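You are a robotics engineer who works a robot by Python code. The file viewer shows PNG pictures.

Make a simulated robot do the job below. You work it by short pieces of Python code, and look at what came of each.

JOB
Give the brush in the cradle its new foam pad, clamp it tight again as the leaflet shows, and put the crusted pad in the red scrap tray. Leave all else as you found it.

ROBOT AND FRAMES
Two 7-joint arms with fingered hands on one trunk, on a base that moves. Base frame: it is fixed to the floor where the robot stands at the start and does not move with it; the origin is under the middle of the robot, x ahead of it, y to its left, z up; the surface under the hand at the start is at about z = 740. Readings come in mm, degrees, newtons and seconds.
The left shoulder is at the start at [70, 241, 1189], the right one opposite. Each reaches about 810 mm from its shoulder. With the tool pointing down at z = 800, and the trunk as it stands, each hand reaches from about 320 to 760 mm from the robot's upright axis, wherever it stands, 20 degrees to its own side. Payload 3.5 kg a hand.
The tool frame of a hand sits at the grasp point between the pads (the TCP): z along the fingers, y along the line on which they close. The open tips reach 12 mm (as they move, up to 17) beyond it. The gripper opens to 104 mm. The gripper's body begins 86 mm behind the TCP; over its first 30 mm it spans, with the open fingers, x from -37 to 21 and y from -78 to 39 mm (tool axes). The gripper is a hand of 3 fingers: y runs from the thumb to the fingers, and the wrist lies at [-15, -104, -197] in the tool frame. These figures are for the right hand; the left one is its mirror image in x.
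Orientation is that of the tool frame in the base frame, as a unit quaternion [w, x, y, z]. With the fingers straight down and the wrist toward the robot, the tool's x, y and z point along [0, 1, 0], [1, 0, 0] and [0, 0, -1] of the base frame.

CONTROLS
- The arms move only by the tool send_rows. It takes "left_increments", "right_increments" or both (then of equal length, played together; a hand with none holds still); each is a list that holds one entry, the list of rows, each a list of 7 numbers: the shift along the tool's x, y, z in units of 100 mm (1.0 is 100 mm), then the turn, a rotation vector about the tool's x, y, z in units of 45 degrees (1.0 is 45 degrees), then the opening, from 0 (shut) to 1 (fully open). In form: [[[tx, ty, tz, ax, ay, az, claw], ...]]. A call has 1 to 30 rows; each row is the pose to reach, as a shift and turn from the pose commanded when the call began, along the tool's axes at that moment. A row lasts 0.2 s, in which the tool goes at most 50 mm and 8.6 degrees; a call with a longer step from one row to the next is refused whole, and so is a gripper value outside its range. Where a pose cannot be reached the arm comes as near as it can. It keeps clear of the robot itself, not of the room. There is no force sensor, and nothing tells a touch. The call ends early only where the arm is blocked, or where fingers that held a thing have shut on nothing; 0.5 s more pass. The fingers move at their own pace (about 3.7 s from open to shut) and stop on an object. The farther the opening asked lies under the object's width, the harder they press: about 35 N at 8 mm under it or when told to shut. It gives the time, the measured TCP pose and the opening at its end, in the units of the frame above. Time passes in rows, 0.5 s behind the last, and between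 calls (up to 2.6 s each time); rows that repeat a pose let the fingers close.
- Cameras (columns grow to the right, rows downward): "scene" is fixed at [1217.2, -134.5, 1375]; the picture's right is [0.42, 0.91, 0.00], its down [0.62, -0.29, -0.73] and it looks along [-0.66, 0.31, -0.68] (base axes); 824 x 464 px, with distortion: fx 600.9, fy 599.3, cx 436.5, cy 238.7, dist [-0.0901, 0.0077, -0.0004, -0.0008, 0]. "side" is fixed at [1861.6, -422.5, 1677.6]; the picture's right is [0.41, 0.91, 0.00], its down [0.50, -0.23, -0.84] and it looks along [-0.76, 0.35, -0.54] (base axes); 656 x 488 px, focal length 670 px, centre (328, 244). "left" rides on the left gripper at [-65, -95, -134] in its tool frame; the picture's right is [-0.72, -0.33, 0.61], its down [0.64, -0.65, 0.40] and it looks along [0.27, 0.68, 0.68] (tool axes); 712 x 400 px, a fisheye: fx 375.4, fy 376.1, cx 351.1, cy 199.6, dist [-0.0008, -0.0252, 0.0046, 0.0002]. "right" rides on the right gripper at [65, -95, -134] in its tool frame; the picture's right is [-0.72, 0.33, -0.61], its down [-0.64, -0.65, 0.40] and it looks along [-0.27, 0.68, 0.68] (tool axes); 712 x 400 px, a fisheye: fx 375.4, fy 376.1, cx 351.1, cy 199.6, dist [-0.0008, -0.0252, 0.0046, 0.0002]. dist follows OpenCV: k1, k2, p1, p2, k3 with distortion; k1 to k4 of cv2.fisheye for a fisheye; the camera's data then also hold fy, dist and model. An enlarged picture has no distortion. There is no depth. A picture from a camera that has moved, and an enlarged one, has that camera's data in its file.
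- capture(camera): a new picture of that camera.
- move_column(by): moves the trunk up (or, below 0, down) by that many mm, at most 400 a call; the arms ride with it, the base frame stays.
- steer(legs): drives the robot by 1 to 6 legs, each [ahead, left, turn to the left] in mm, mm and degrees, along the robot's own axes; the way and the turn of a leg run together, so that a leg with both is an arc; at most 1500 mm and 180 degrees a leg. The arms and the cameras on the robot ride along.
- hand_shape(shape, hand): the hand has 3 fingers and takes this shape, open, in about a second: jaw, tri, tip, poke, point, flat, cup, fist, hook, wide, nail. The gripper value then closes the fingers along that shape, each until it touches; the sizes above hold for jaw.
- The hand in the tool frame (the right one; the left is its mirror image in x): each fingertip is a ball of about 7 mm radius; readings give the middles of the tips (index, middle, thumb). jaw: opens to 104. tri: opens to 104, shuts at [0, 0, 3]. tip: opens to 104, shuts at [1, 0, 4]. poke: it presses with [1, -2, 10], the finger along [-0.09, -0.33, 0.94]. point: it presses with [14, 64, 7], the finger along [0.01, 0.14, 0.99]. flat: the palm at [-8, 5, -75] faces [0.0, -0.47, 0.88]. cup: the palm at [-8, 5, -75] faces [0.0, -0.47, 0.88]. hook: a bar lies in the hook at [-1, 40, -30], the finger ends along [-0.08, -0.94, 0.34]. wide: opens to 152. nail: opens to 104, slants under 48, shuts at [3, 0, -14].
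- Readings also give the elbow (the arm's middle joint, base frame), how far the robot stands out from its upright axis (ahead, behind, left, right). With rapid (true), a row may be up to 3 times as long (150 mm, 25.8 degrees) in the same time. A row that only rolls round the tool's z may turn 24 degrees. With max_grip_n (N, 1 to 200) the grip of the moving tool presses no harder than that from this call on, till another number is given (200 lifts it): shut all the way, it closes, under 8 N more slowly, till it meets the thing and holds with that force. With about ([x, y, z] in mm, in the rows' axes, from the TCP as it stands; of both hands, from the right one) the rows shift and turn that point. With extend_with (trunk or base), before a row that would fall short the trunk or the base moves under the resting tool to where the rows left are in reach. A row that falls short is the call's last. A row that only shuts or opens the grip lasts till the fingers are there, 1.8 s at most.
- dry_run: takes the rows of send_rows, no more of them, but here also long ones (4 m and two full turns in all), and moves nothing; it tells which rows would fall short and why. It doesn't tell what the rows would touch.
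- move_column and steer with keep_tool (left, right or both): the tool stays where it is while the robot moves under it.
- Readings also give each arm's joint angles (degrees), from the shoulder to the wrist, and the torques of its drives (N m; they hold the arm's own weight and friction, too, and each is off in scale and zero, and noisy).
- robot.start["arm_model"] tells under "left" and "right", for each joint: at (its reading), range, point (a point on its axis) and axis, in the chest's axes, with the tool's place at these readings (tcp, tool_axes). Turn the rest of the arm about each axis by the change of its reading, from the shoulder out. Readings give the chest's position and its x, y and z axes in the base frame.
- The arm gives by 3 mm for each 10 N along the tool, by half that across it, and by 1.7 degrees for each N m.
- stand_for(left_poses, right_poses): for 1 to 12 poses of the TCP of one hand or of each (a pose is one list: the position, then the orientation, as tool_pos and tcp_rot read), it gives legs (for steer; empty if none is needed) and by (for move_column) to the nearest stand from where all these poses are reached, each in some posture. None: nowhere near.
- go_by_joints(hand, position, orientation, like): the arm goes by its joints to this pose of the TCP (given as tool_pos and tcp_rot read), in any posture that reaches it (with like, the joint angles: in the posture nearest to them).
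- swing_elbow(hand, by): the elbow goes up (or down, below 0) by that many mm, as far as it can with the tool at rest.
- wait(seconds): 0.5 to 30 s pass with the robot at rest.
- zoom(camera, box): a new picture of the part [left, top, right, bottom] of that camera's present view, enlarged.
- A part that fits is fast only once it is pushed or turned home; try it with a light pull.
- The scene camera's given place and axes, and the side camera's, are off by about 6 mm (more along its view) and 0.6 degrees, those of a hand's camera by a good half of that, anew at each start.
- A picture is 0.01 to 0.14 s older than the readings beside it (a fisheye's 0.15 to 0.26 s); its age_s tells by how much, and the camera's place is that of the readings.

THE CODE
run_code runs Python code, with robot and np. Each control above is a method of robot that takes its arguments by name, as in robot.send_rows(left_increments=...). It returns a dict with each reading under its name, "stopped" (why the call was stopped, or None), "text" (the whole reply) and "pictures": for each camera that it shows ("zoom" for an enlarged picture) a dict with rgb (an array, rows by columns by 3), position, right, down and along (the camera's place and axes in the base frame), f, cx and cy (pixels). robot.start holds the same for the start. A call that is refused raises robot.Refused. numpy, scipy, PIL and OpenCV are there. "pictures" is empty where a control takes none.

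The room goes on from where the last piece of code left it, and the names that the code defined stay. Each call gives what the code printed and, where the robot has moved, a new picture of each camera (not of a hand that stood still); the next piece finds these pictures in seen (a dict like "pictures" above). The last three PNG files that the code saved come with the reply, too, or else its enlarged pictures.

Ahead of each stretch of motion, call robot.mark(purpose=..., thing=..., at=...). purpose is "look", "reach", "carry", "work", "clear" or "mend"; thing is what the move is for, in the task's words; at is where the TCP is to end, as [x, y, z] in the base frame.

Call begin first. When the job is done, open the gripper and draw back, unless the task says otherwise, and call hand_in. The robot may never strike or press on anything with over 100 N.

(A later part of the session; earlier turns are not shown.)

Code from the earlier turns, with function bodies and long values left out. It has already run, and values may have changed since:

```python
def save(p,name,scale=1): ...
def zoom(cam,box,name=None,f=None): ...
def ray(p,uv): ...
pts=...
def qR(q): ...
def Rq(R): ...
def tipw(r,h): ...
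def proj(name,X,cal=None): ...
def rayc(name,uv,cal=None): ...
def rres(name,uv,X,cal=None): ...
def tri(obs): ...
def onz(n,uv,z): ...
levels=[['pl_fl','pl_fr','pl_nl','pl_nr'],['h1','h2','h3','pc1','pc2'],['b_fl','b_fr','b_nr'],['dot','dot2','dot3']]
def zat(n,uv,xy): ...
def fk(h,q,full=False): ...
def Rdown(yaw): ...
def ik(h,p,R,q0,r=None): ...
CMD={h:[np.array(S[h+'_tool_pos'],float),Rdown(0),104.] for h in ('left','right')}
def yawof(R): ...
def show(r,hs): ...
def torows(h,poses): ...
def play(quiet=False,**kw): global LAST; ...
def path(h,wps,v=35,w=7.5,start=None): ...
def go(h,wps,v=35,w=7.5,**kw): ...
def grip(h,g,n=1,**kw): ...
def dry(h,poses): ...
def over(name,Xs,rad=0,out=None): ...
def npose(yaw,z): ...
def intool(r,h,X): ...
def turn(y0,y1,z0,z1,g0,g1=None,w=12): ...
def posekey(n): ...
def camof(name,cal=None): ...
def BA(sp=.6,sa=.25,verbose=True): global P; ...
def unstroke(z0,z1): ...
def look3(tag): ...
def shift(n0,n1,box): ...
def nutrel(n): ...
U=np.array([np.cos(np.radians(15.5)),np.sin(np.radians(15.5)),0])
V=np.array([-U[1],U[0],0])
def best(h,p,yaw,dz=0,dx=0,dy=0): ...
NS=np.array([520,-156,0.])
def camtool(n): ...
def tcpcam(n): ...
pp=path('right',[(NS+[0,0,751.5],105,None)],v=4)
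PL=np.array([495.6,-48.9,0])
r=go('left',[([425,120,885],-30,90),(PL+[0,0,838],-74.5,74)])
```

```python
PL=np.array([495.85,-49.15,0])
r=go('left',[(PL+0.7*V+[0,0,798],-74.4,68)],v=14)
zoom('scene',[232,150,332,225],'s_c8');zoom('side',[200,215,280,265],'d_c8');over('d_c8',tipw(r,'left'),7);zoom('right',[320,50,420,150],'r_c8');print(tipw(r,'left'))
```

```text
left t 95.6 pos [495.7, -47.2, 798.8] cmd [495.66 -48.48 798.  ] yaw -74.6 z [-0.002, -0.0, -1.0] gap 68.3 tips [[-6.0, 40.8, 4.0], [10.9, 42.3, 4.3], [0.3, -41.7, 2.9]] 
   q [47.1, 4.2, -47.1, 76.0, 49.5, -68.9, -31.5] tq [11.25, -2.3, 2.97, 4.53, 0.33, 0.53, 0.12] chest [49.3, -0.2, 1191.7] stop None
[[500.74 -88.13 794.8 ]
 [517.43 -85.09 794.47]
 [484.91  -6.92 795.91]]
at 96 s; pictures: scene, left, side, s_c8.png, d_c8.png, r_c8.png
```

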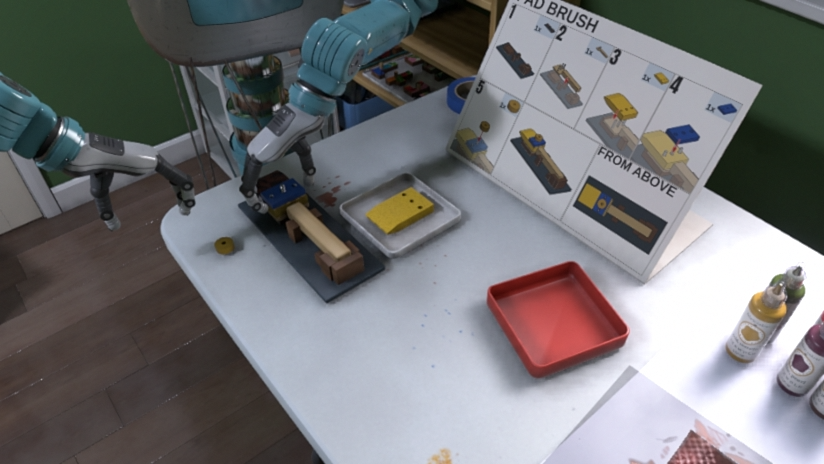

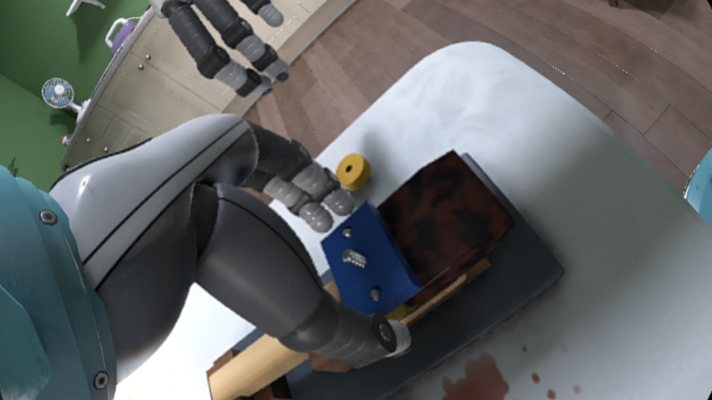

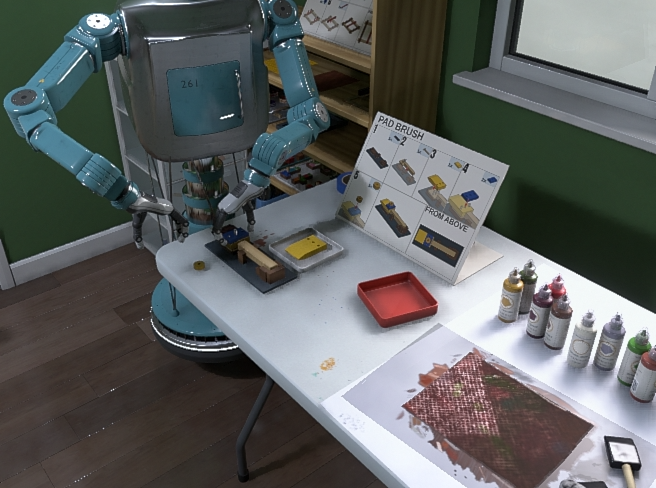

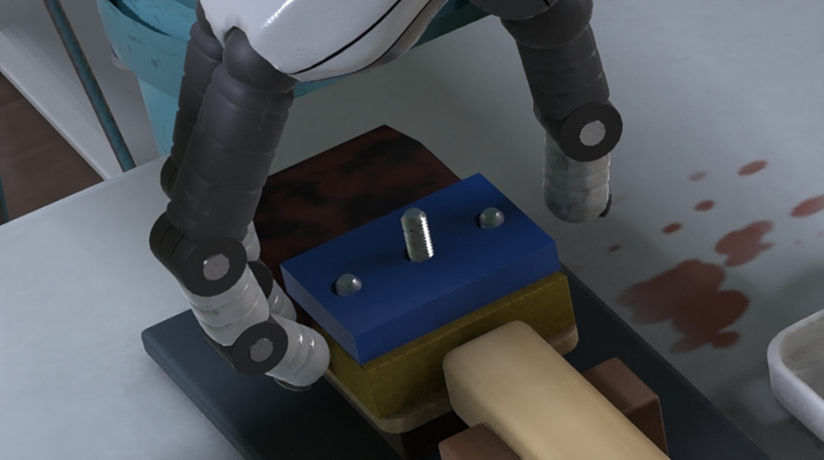

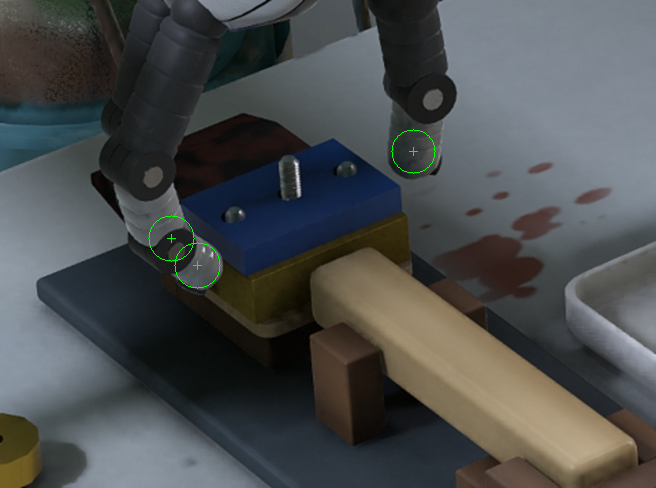

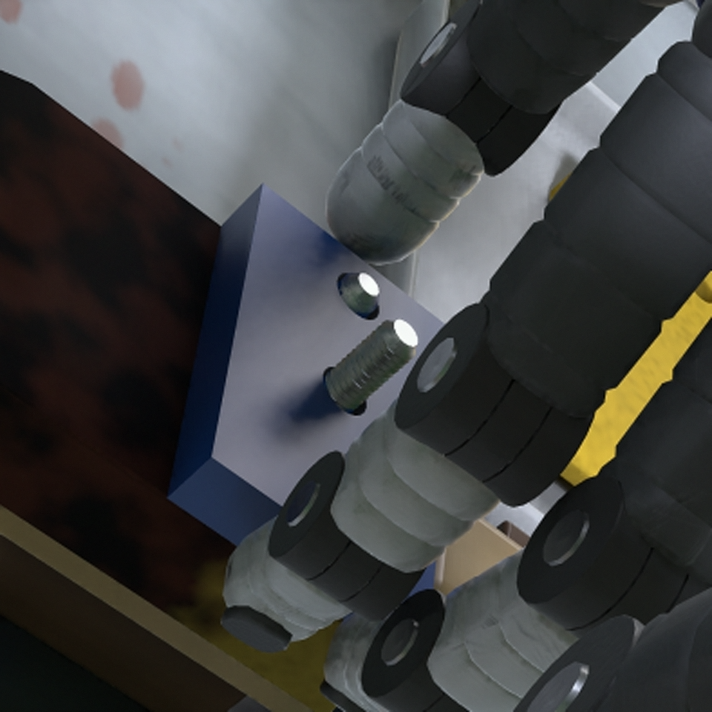

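```python
print(tri([('s_c8',(576,192)),('d_c8',(414,152)),('r_c8',(377,213))]))
robot.mark(purpose='reach',thing='blue clamp plate',at=CMD['left'][0].tolist())
r=grip('left',44,max_grip_n=9)
zoom('scene',[232,150,332,225],'s_c9')
robot.mark(purpose='carry',thing='blue clamp plate',at=[425,110,749])
r=go('left',[(CMD['left'][0]+[0,0,10],None,None)],v=4)
zoom('scene',[232,150,332,225],'s_c10');zoom('left',[290,170,450,330],'l_c10')
```

```text
(array([488.08,  -7.64, 797.21]), array([0.43, 0.34, 0.77]))
left t 96.8 pos [495.8, -47.1, 799.2] cmd [495.66 -48.48 798.  ] yaw -74.6 z [-0.002, -0.0, -1.0] gap 51.1 tips [[-6.0, 31.7, 3.5], [11.3, 32.6, 3.7], [-0.5, -34.3, 3.6]] 
   q [47.1, 4.2, -47.1, 76.1, 49.5, -68.9, -31.5] tq [11.43, -2.59, 2.73, 4.14, 0.36, 0.48, 0.11] chest [49.3, -0.2, 1191.7] stop None
left t 98.1 pos [496.0, -49.0, 808.9] cmd [495.66 -48.48 808.  ] yaw -74.6 z [-0.002, -0.0, -1.0] gap 50.4 tips [[-6.0, 31.7, 3.5], [11.3, 32.6, 3.7], [-0.5, -34.3, 3.6]] 
   q [47.6, 4.4, -46.9, 77.5, 49.5, -70.2, -30.4] tq [11.93, -2.43, 2.89, 4.21, 0.39, 0.48, 0.11] chest [49.3, -0.2, 1191.7] stop None
at 98 s; pictures: scene, left, side, s_c9.png, s_c10.png, l_c10.png
```

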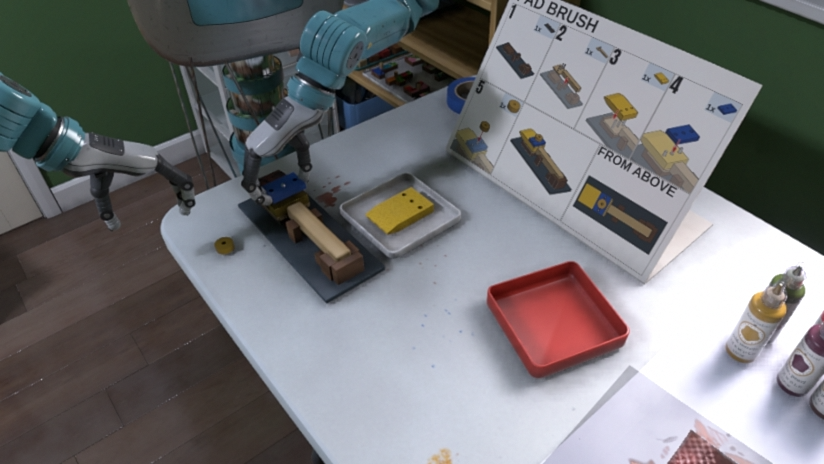

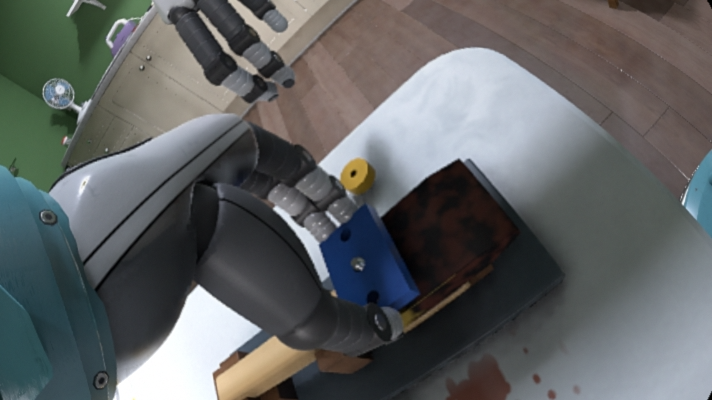

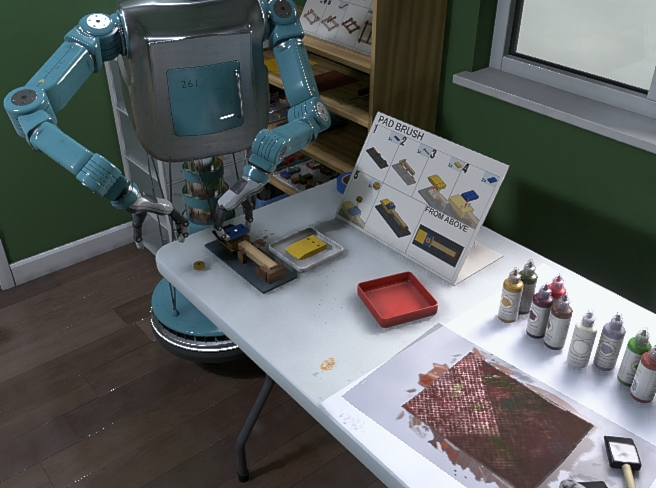

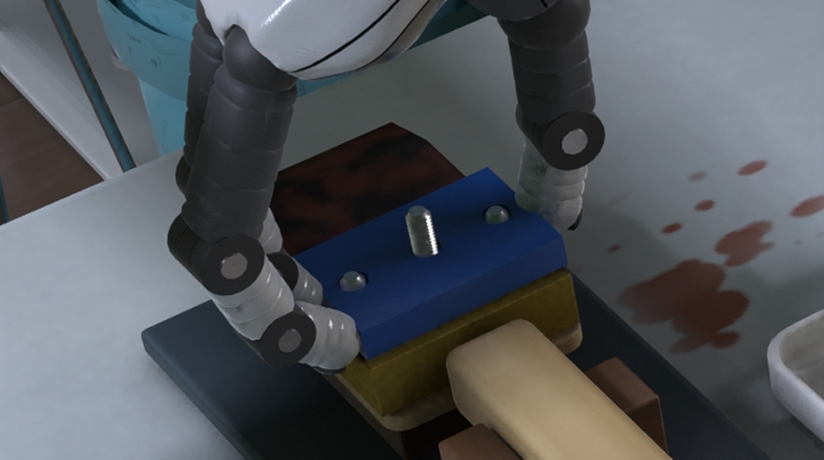

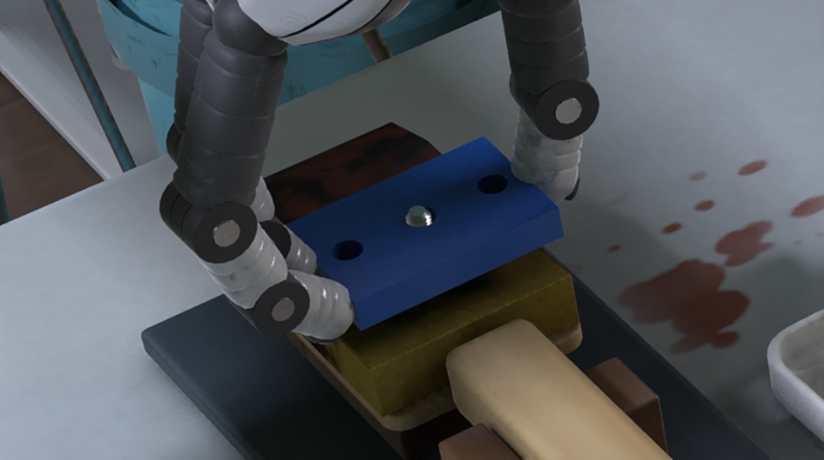

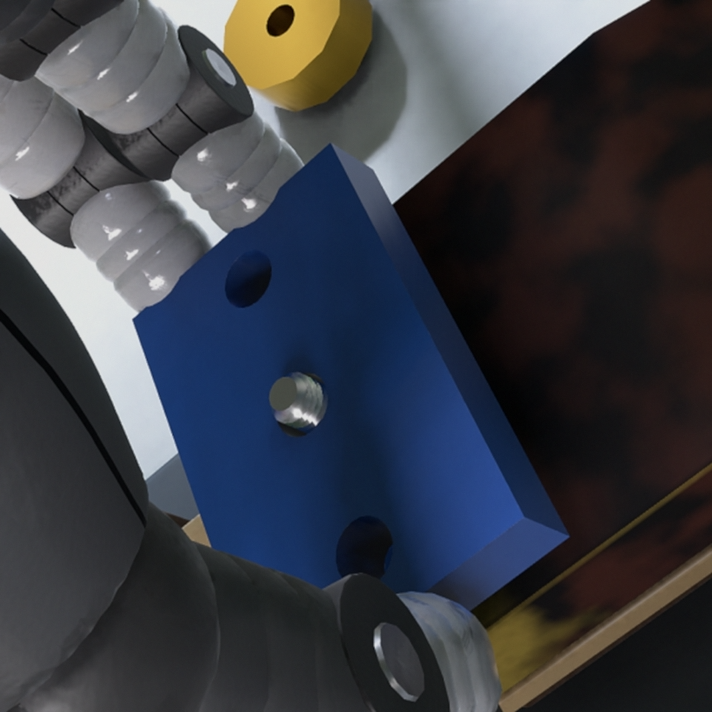

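```python
print(tri([('s_brush',(521,277)),('r_end',(389,185)),('d_brush',(358,280))]),tri([('s_brush',(480,298)),('r_end',(465,226)),('d_brush',(325,296))]))
print(tri([('s_head',(519,257)),('r_a1',(105,415)),('d_head',(370,246))]),tri([('s_head',(444,290)),('r_a1',(227,357)),('d_head',(312,268))]))
print('plate now',tri([('s_c10',(492.5,184)),('l_c10',(364,547))]),tri([('s_c10',(347.5,250)),('l_c10',(248.5,279.5))]))
zoom('scene',[240,165,380,290],'s_c11');zoom('side',[205,215,295,285],'d_c11')
c0=np.array([495.9,-47.5,0])
for n in ['s_c11','d_c11']: over(n,[c0+a*U+b*V+[0,0,790] for a in (30,60,80,100,150) for b in (-10,0,10)])
```

```text
(array([643.09,   4.81, 785.73]), array([0.56, 0.34, 0.65])) (array([649.39, -16.58, 786.  ]), array([0.33, 0.45, 0.75]))
(array([516.24, -31.49, 786.46]), array([0.11, 0.25, 0.18])) (array([521.83, -51.4 , 787.19]), array([0.23, 0.37, 0.18]))
plate now (array([490.78, -27.22, 808.5 ]), array([0.58, 0.58])) (array([501.21, -65.67, 808.06]), array([0.75, 0.75]))
at 98 s; pictures: s_c11.png, d_c11.png
```

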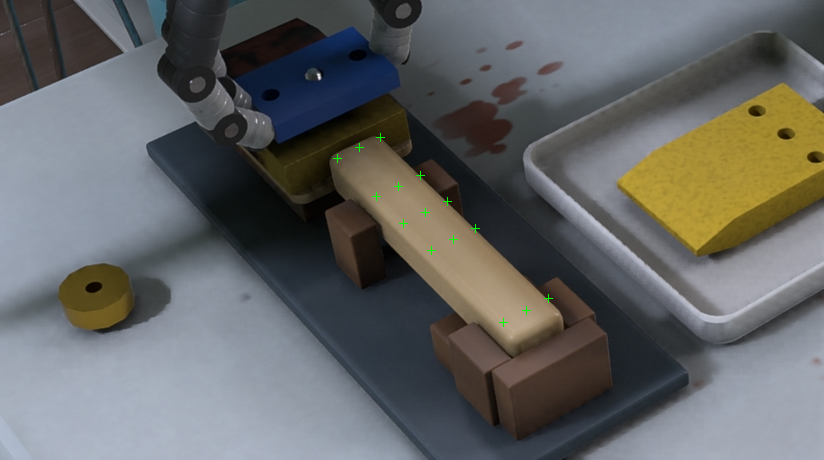

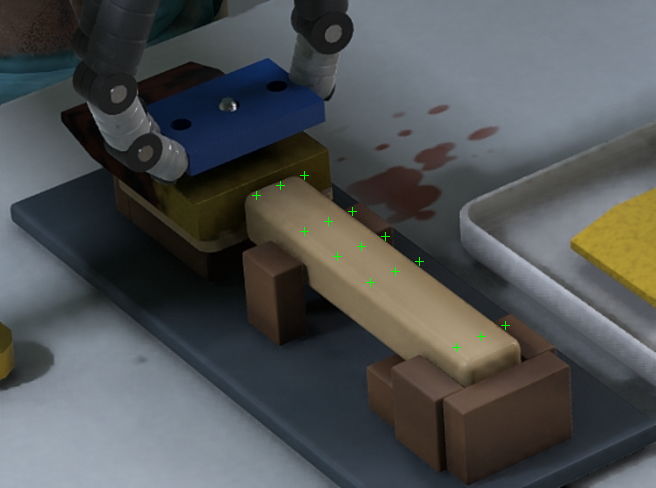

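```python
PH=np.array([565.3,-30.0,0])
robot.mark(purpose='carry',thing='blue clamp plate',at=(PH+[0,0,795]).tolist())
p=CMD['left'][0]
a=path('left',[(p+[0,0,16],None,None)],v=7)
b=path('left',[(p+[6,1.5,25],None,None),(PH+[-8,-2,826],None,None),(PH+[0,0,808],None,None),(PH+[0,0,795.2],None,None)],v=16,start=list(a[-1]))
r=play(left=a+b)
zoom('scene',[255,165,355,240],'s_c12');zoom('side',[215,220,285,272],'d_c12');zoom('left',[290,170,450,330],'l_c12')
```

```text
left t 101.2 pos [564.7, -31.4, 795.5] cmd [565.3 -30.  795.2] yaw -74.7 z [0.0, -0.002, -1.0] gap 50.9 tips [[-6.0, 31.7, 3.5], [11.3, 32.6, 3.7], [-0.5, -34.3, 3.6]] 
   q [57.1, -1.1, -43.0, 51.8, 56.6, -65.1, -46.8] tq [11.73, -2.68, 1.84, 2.94, 0.25, 0.32, 0.05] chest [48.9, 0.0, 1191.8] stop None
at 101 s; pictures: scene, left, side, s_c12.png, d_c12.png, l_c12.png
```

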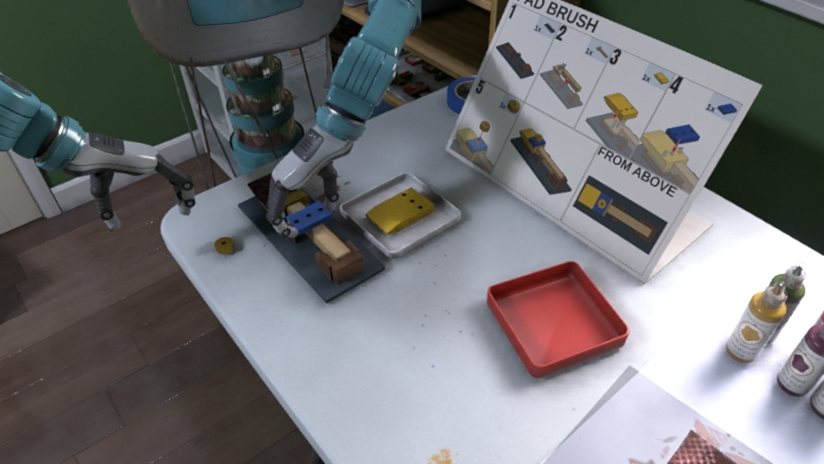

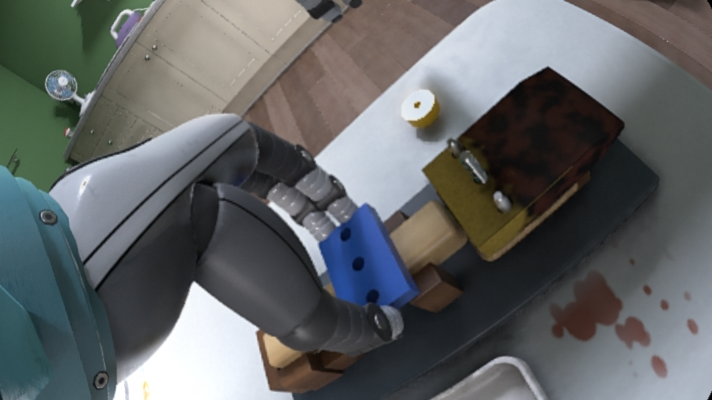

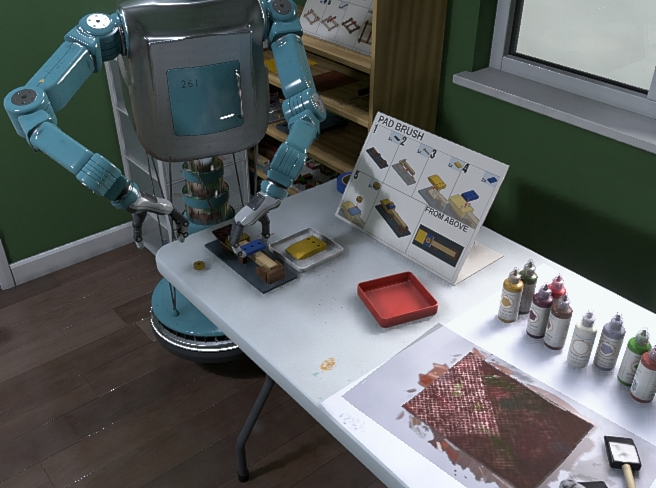

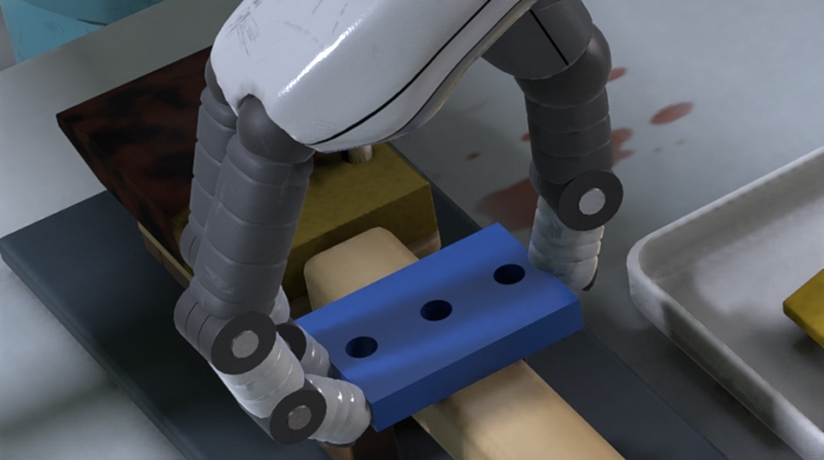

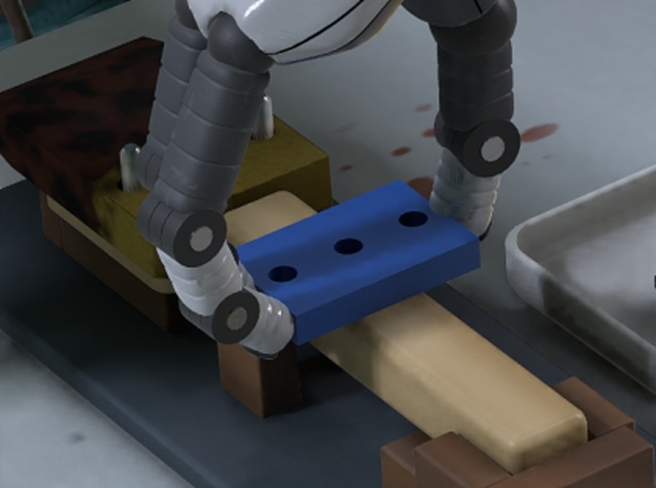

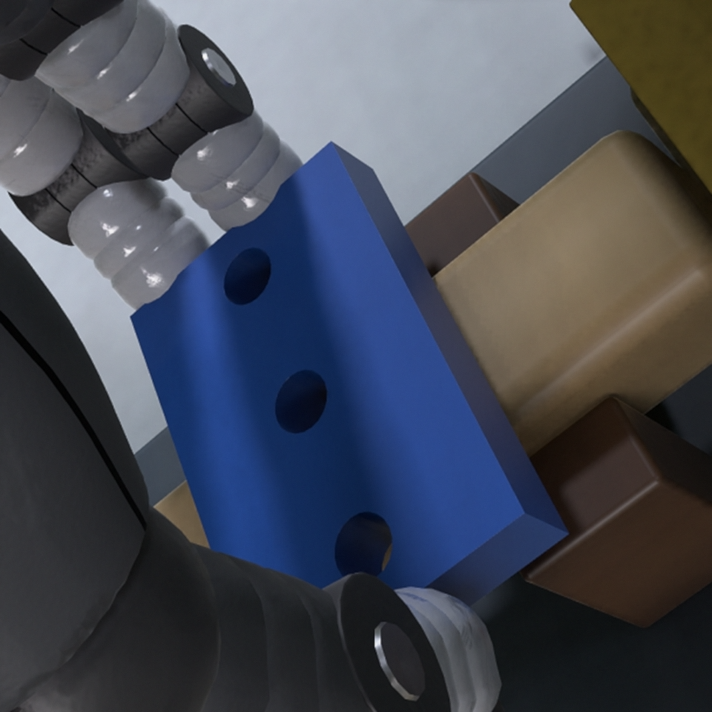

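```python
robot.mark(purpose='clear',thing='blue clamp plate',at=[545,125,835])
p,R,_=CMD['left']
r=play(left=[(p,R,70)]+path('left',[(p+[0,0,30],None,74),([556,40,845],-58,74),([545,125,835],-25,74)],v=30,start=[p,R,70]))
zoom('scene',[232,150,352,240],'s_d1');zoom('right',[300,30,460,190],'r_d1');zoom('left',[480,60,660,240],'l_d1')
```

```text
left t 104.8 pos [545.0, 126.3, 835.9] cmd [545. 125. 835.] yaw -24.9 z [-0.003, -0.002, -1.0] gap 73.4 tips [[-5.6, 44.0, 4.5], [11.4, 44.5, 4.0], [-0.2, -45.5, 2.5]] 
   q [37.8, 20.1, -32.7, 98.4, 27.1, -75.8, 11.1] tq [10.13, 1.22, 3.27, 4.28, 0.11, 0.49, 0.07] chest [49.2, -0.2, 1191.7] stop None
at 105 s; pictures: scene, left, side, s_d1.png, r_d1.png, l_d1.png
```

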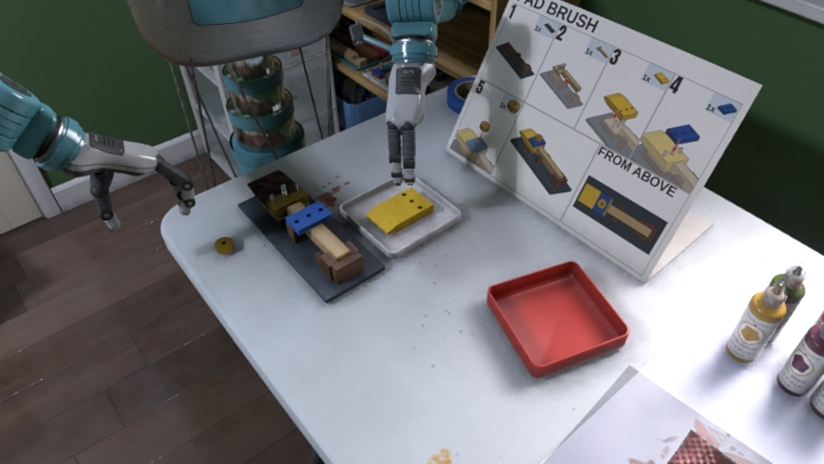

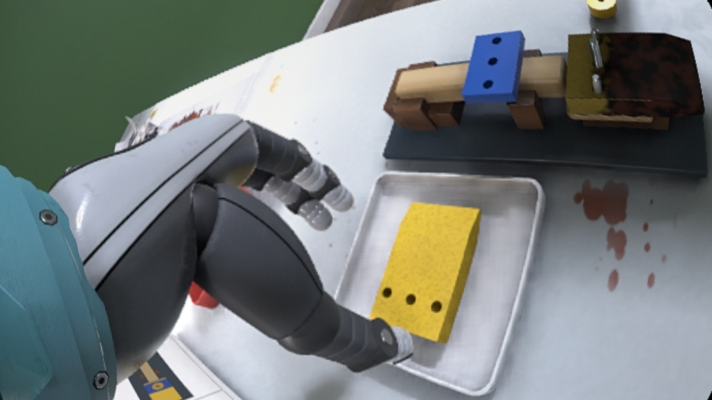

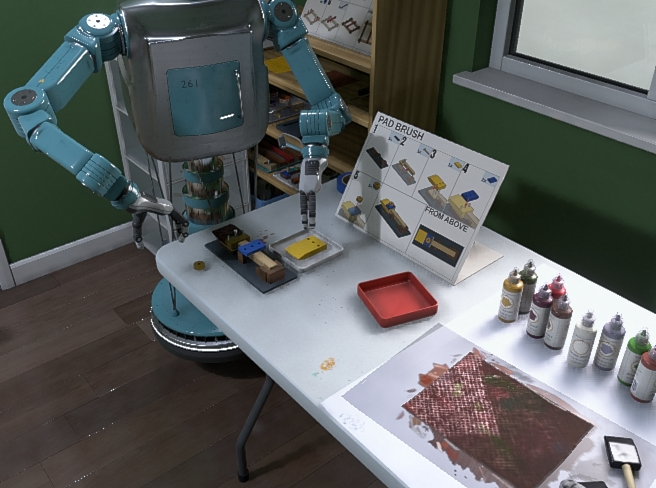

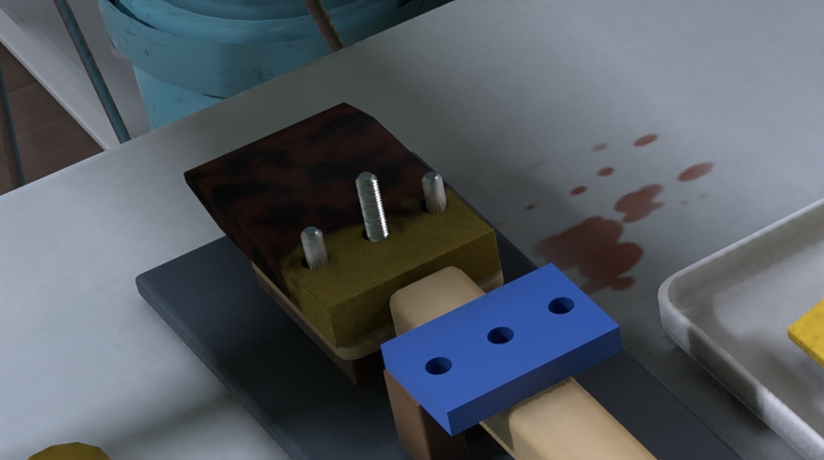

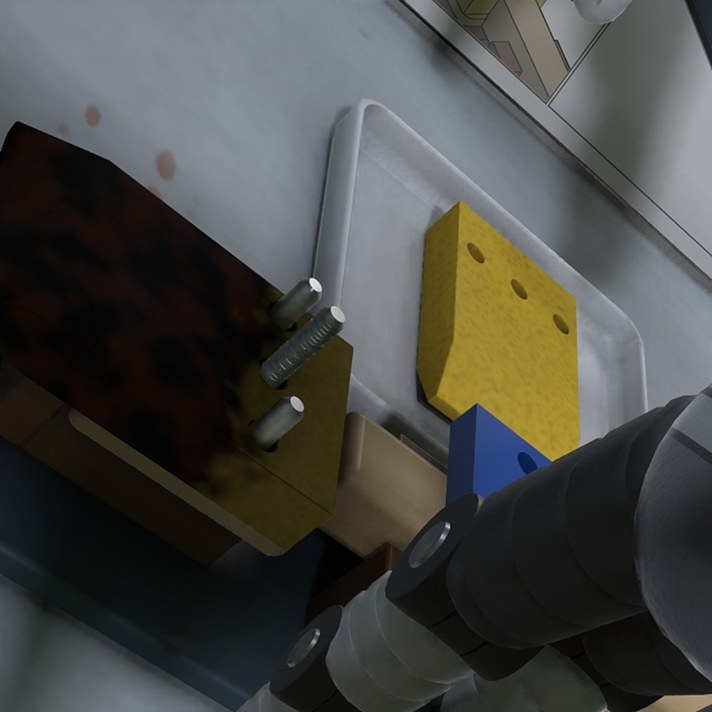

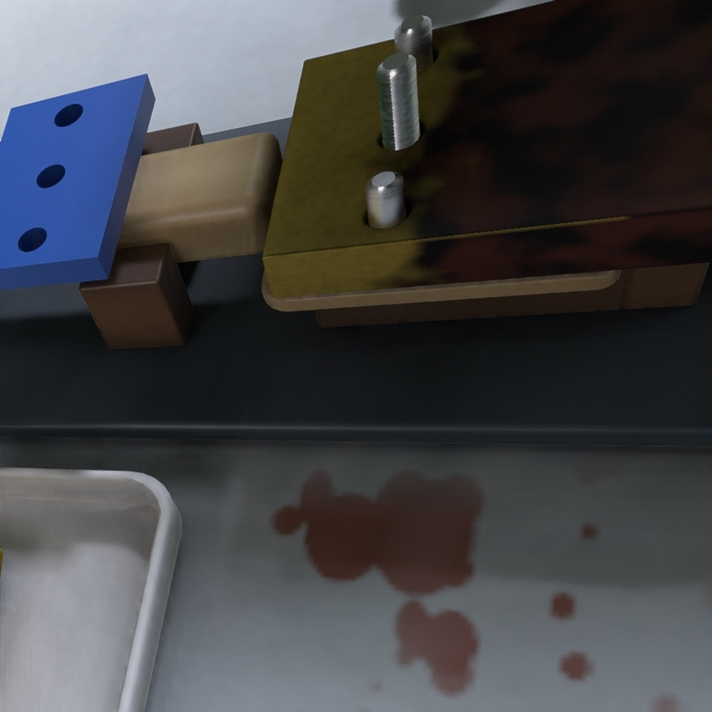

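```python
st,e=tri([('s_d1',(366,176)),('r_d1',(338,314)),('l_d1',(396,62))]);print(st,e)
a,e=tri([('s_d1',(496,231)),('r_d1',(353,346)),('l_d1',(263,256))]);print(a,e)
b,e=tri([('s_d1',(331,307)),('r_d1',(334,514)),('l_d1',(305,61))]);print(b,e)
print(np.degrees(np.arctan2(*(a-b)[1::-1])))
OG=(a+b)/2-36*U;OG[2]=0;print(OG)
robot.mark(purpose='reach',thing='crusted pad',at=(OG+[0,0,788]).tolist())
r=go('right',[(OG+[8,-40,842],103,74),(OG+[0.6,0,825],105.4,72),(OG+[0.6,0,787],105.4,70)],v=28)
zoom('scene',[232,150,352,240],'s_d2');zoom('side',[200,215,280,265],'d_d2');over('d_d2',tipw(r,'right'),7);zoom('left',[540,20,700,140],'l_d2');print(tipw(r,'right'))
```

```text
[495.85 -47.72 810.16] [0.32 1.3  1.21]
[508.93 -15.83 788.7 ] [0.4  1.07 1.18]
[523.49 -69.23 788.97] [0.86 1.33 1.22]
105.25061363442455
[481.52 -52.15   0.  ]
right t 107.3 pos [479.8, -51.9, 786.9] cmd [482.12 -52.15 787.  ] yaw 105.5 z [-0.001, -0.004, -1.0] gap 72.0 tips [[6.0, 42.1, 3.6], [-10.7, 42.0, 4.8], [0.1, -42.8, 2.9]] 
   q [70.6, 23.3, -84.8, 71.1, 103.2, -59.4, -70.0] tq [12.46, 0.26, 7.13, 1.75, 0.35, 0.22, 0.04] chest [49.3, -0.2, 1191.6] stop None
[[462.75 -12.95 783.16]
 [478.87  -8.59 781.92]
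 [491.15 -93.18 784.16]]
at 107 s; pictures: scene, right, side, s_d2.png, d_d2.png, l_d2.png
```

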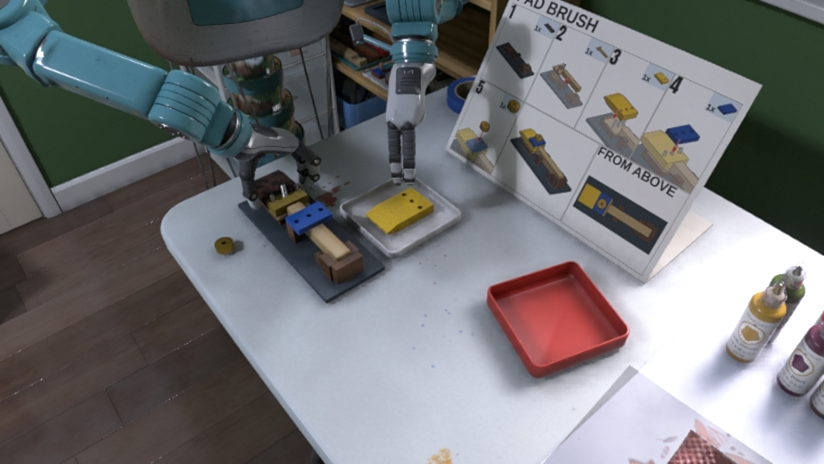

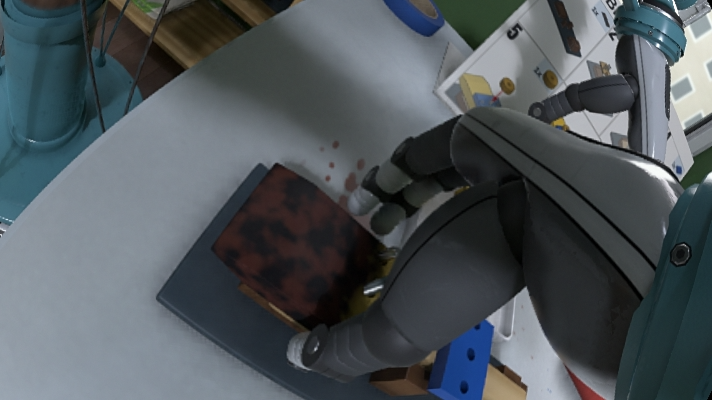

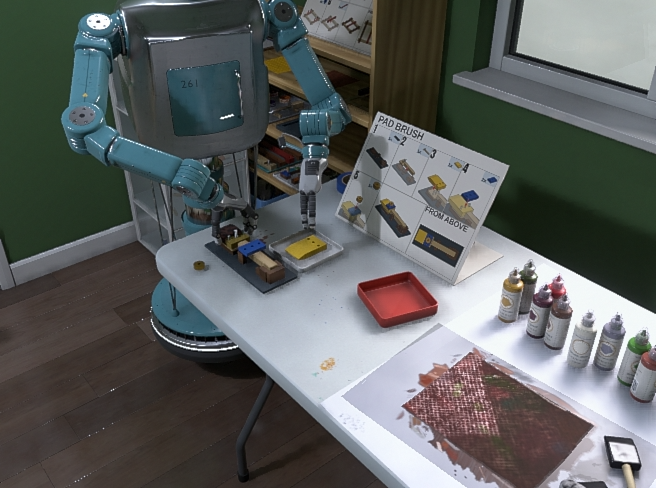

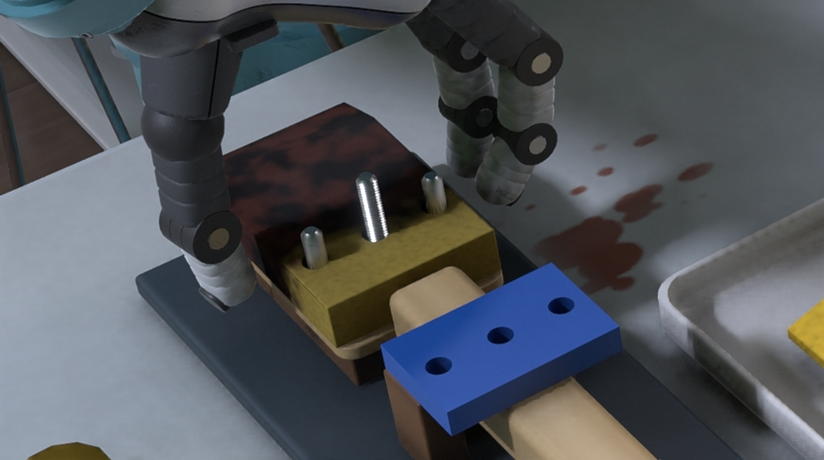

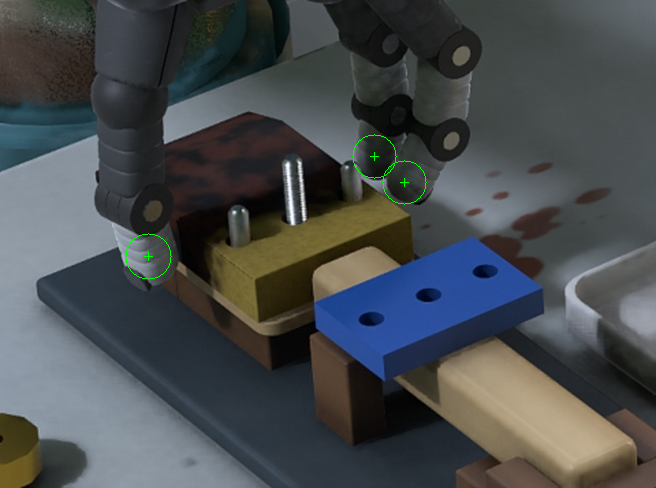

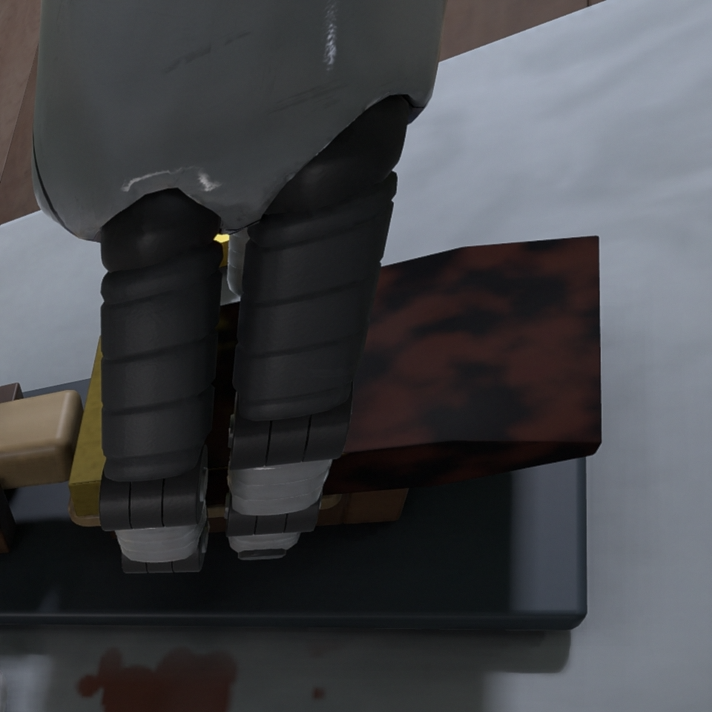

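```python
r=grip('right',42,max_grip_n=10)
robot.mark(purpose='carry',thing='crusted pad',at=(OG+[0,0,835]).tolist())
r=go('right',[(CMD['right'][0]+[0,0,10],None,None)],v=4)
zoom('scene',[232,150,352,240],'s_d3');zoom('left',[540,20,700,140],'l_d3');print(shift('s_d2','s_d3',(420,280,620,420)))
```

```text
right t 108.5 pos [479.7, -52.1, 787.1] cmd [482.12 -52.15 787.  ] yaw 105.5 z [0.001, -0.006, -1.0] gap 51.0 tips [[5.6, 32.0, 4.3], [-10.7, 31.9, 3.8], [0.3, -34.2, 3.8]] 
   q [70.7, 23.4, -84.8, 71.2, 103.2, -59.4, -69.9] tq [12.93, 0.15, 6.8, 1.46, 0.47, 0.15, -0.02] chest [49.3, -0.2, 1191.7] stop None
right t 109.8 pos [480.6, -51.3, 797.8] cmd [482.12 -52.15 797.  ] yaw 105.6 z [-0.001, -0.006, -1.0] gap 50.0 tips [[6.3, 31.2, 3.6], [-10.7, 31.9, 3.8], [0.5, -35.3, 3.3]] 
   q [72.5, 23.9, -86.1, 72.4, 104.5, -59.3, -69.0] tq [13.94, -0.01, 8.01, 0.61, 0.39, 0.29, -0.04] chest [49.2, -0.2, 1191.7] stop None
(0, 0, 0.99)
at 110 s; pictures: scene, right, side, s_d3.png, l_d3.png
```

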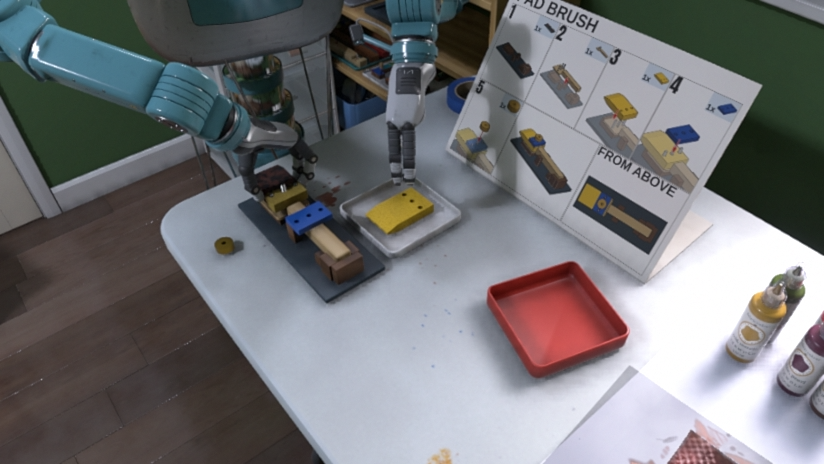

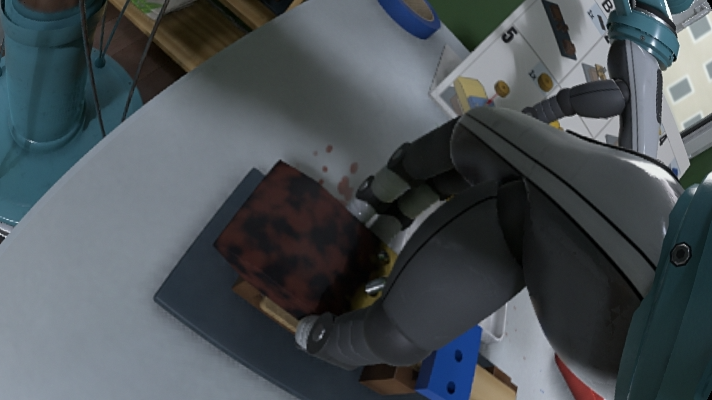

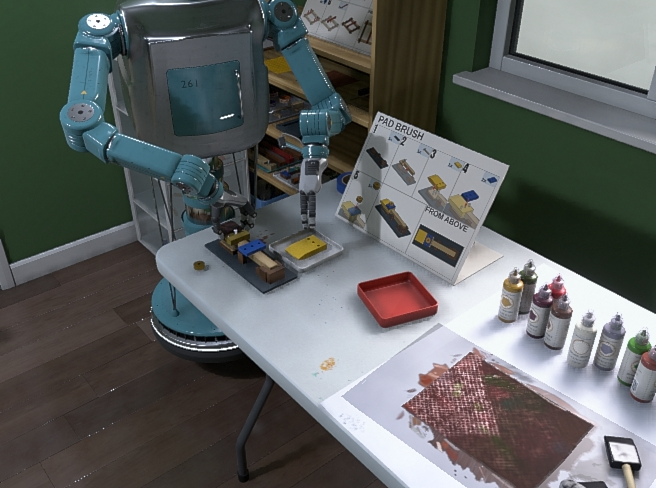

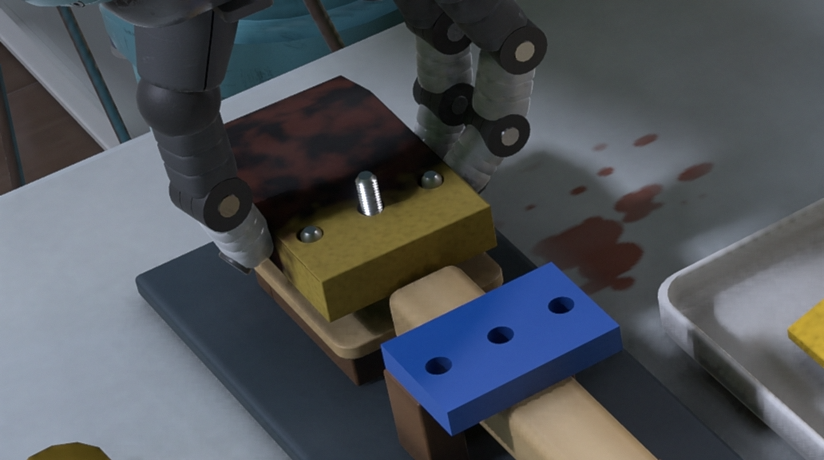

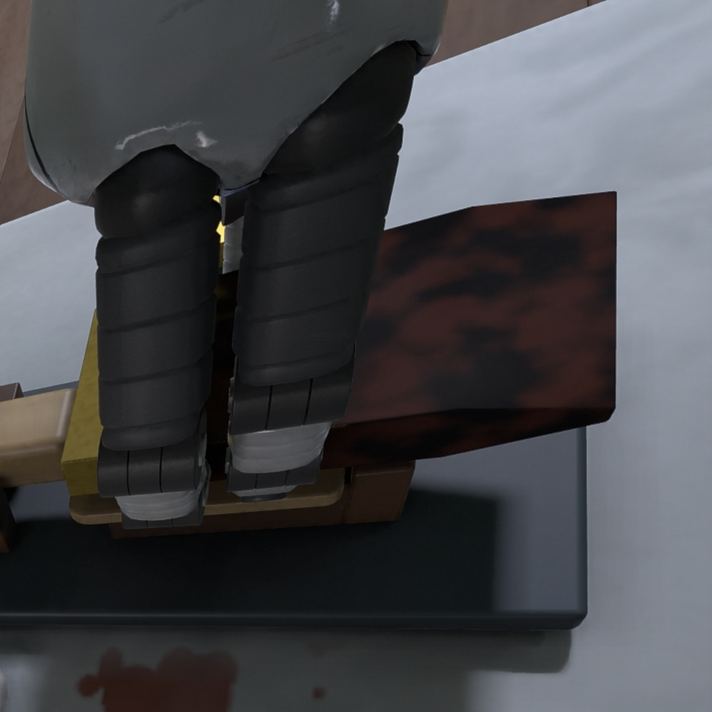

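```python
p=CMD['right'][0]
robot.mark(purpose='carry',thing='crusted pad',at=[505,-312,850])
a=path('right',[(p+[0,0,34],None,None)],v=8)
b=path('right',[(p+[2,-15,48],None,None),([505,-312,850],80,None)],v=38,start=list(a[-1]))
r=play(right=a+b,max_grip_n=14)
zoom('scene',[232,150,332,225],'s_e0');zoom('left',[540,10,660,130],'l_e0');zoom('left',[350,190,510,350],'l_e1');zoom('right',[330,10,470,130],'r_e0')
```

```text
right t 113.6 pos [504.2, -312.4, 850.2] cmd [ 505. -312.  850.] yaw 79.9 z [-0.002, -0.004, -1.0] gap 49.1 tips [[6.3, 31.2, 3.6], [-11.6, 30.7, 4.2], [0.5, -35.3, 3.3]] 
   q [71.7, 58.1, -77.8, 77.8, 114.8, -62.3, -73.4] tq [11.46, 3.25, 7.41, 0.94, 0.42, 0.24, 0.06] chest [49.2, -0.2, 1191.7] stop None
at 114 s; pictures: scene, right, side, l_e0.png, l_e1.png, r_e0.png
```

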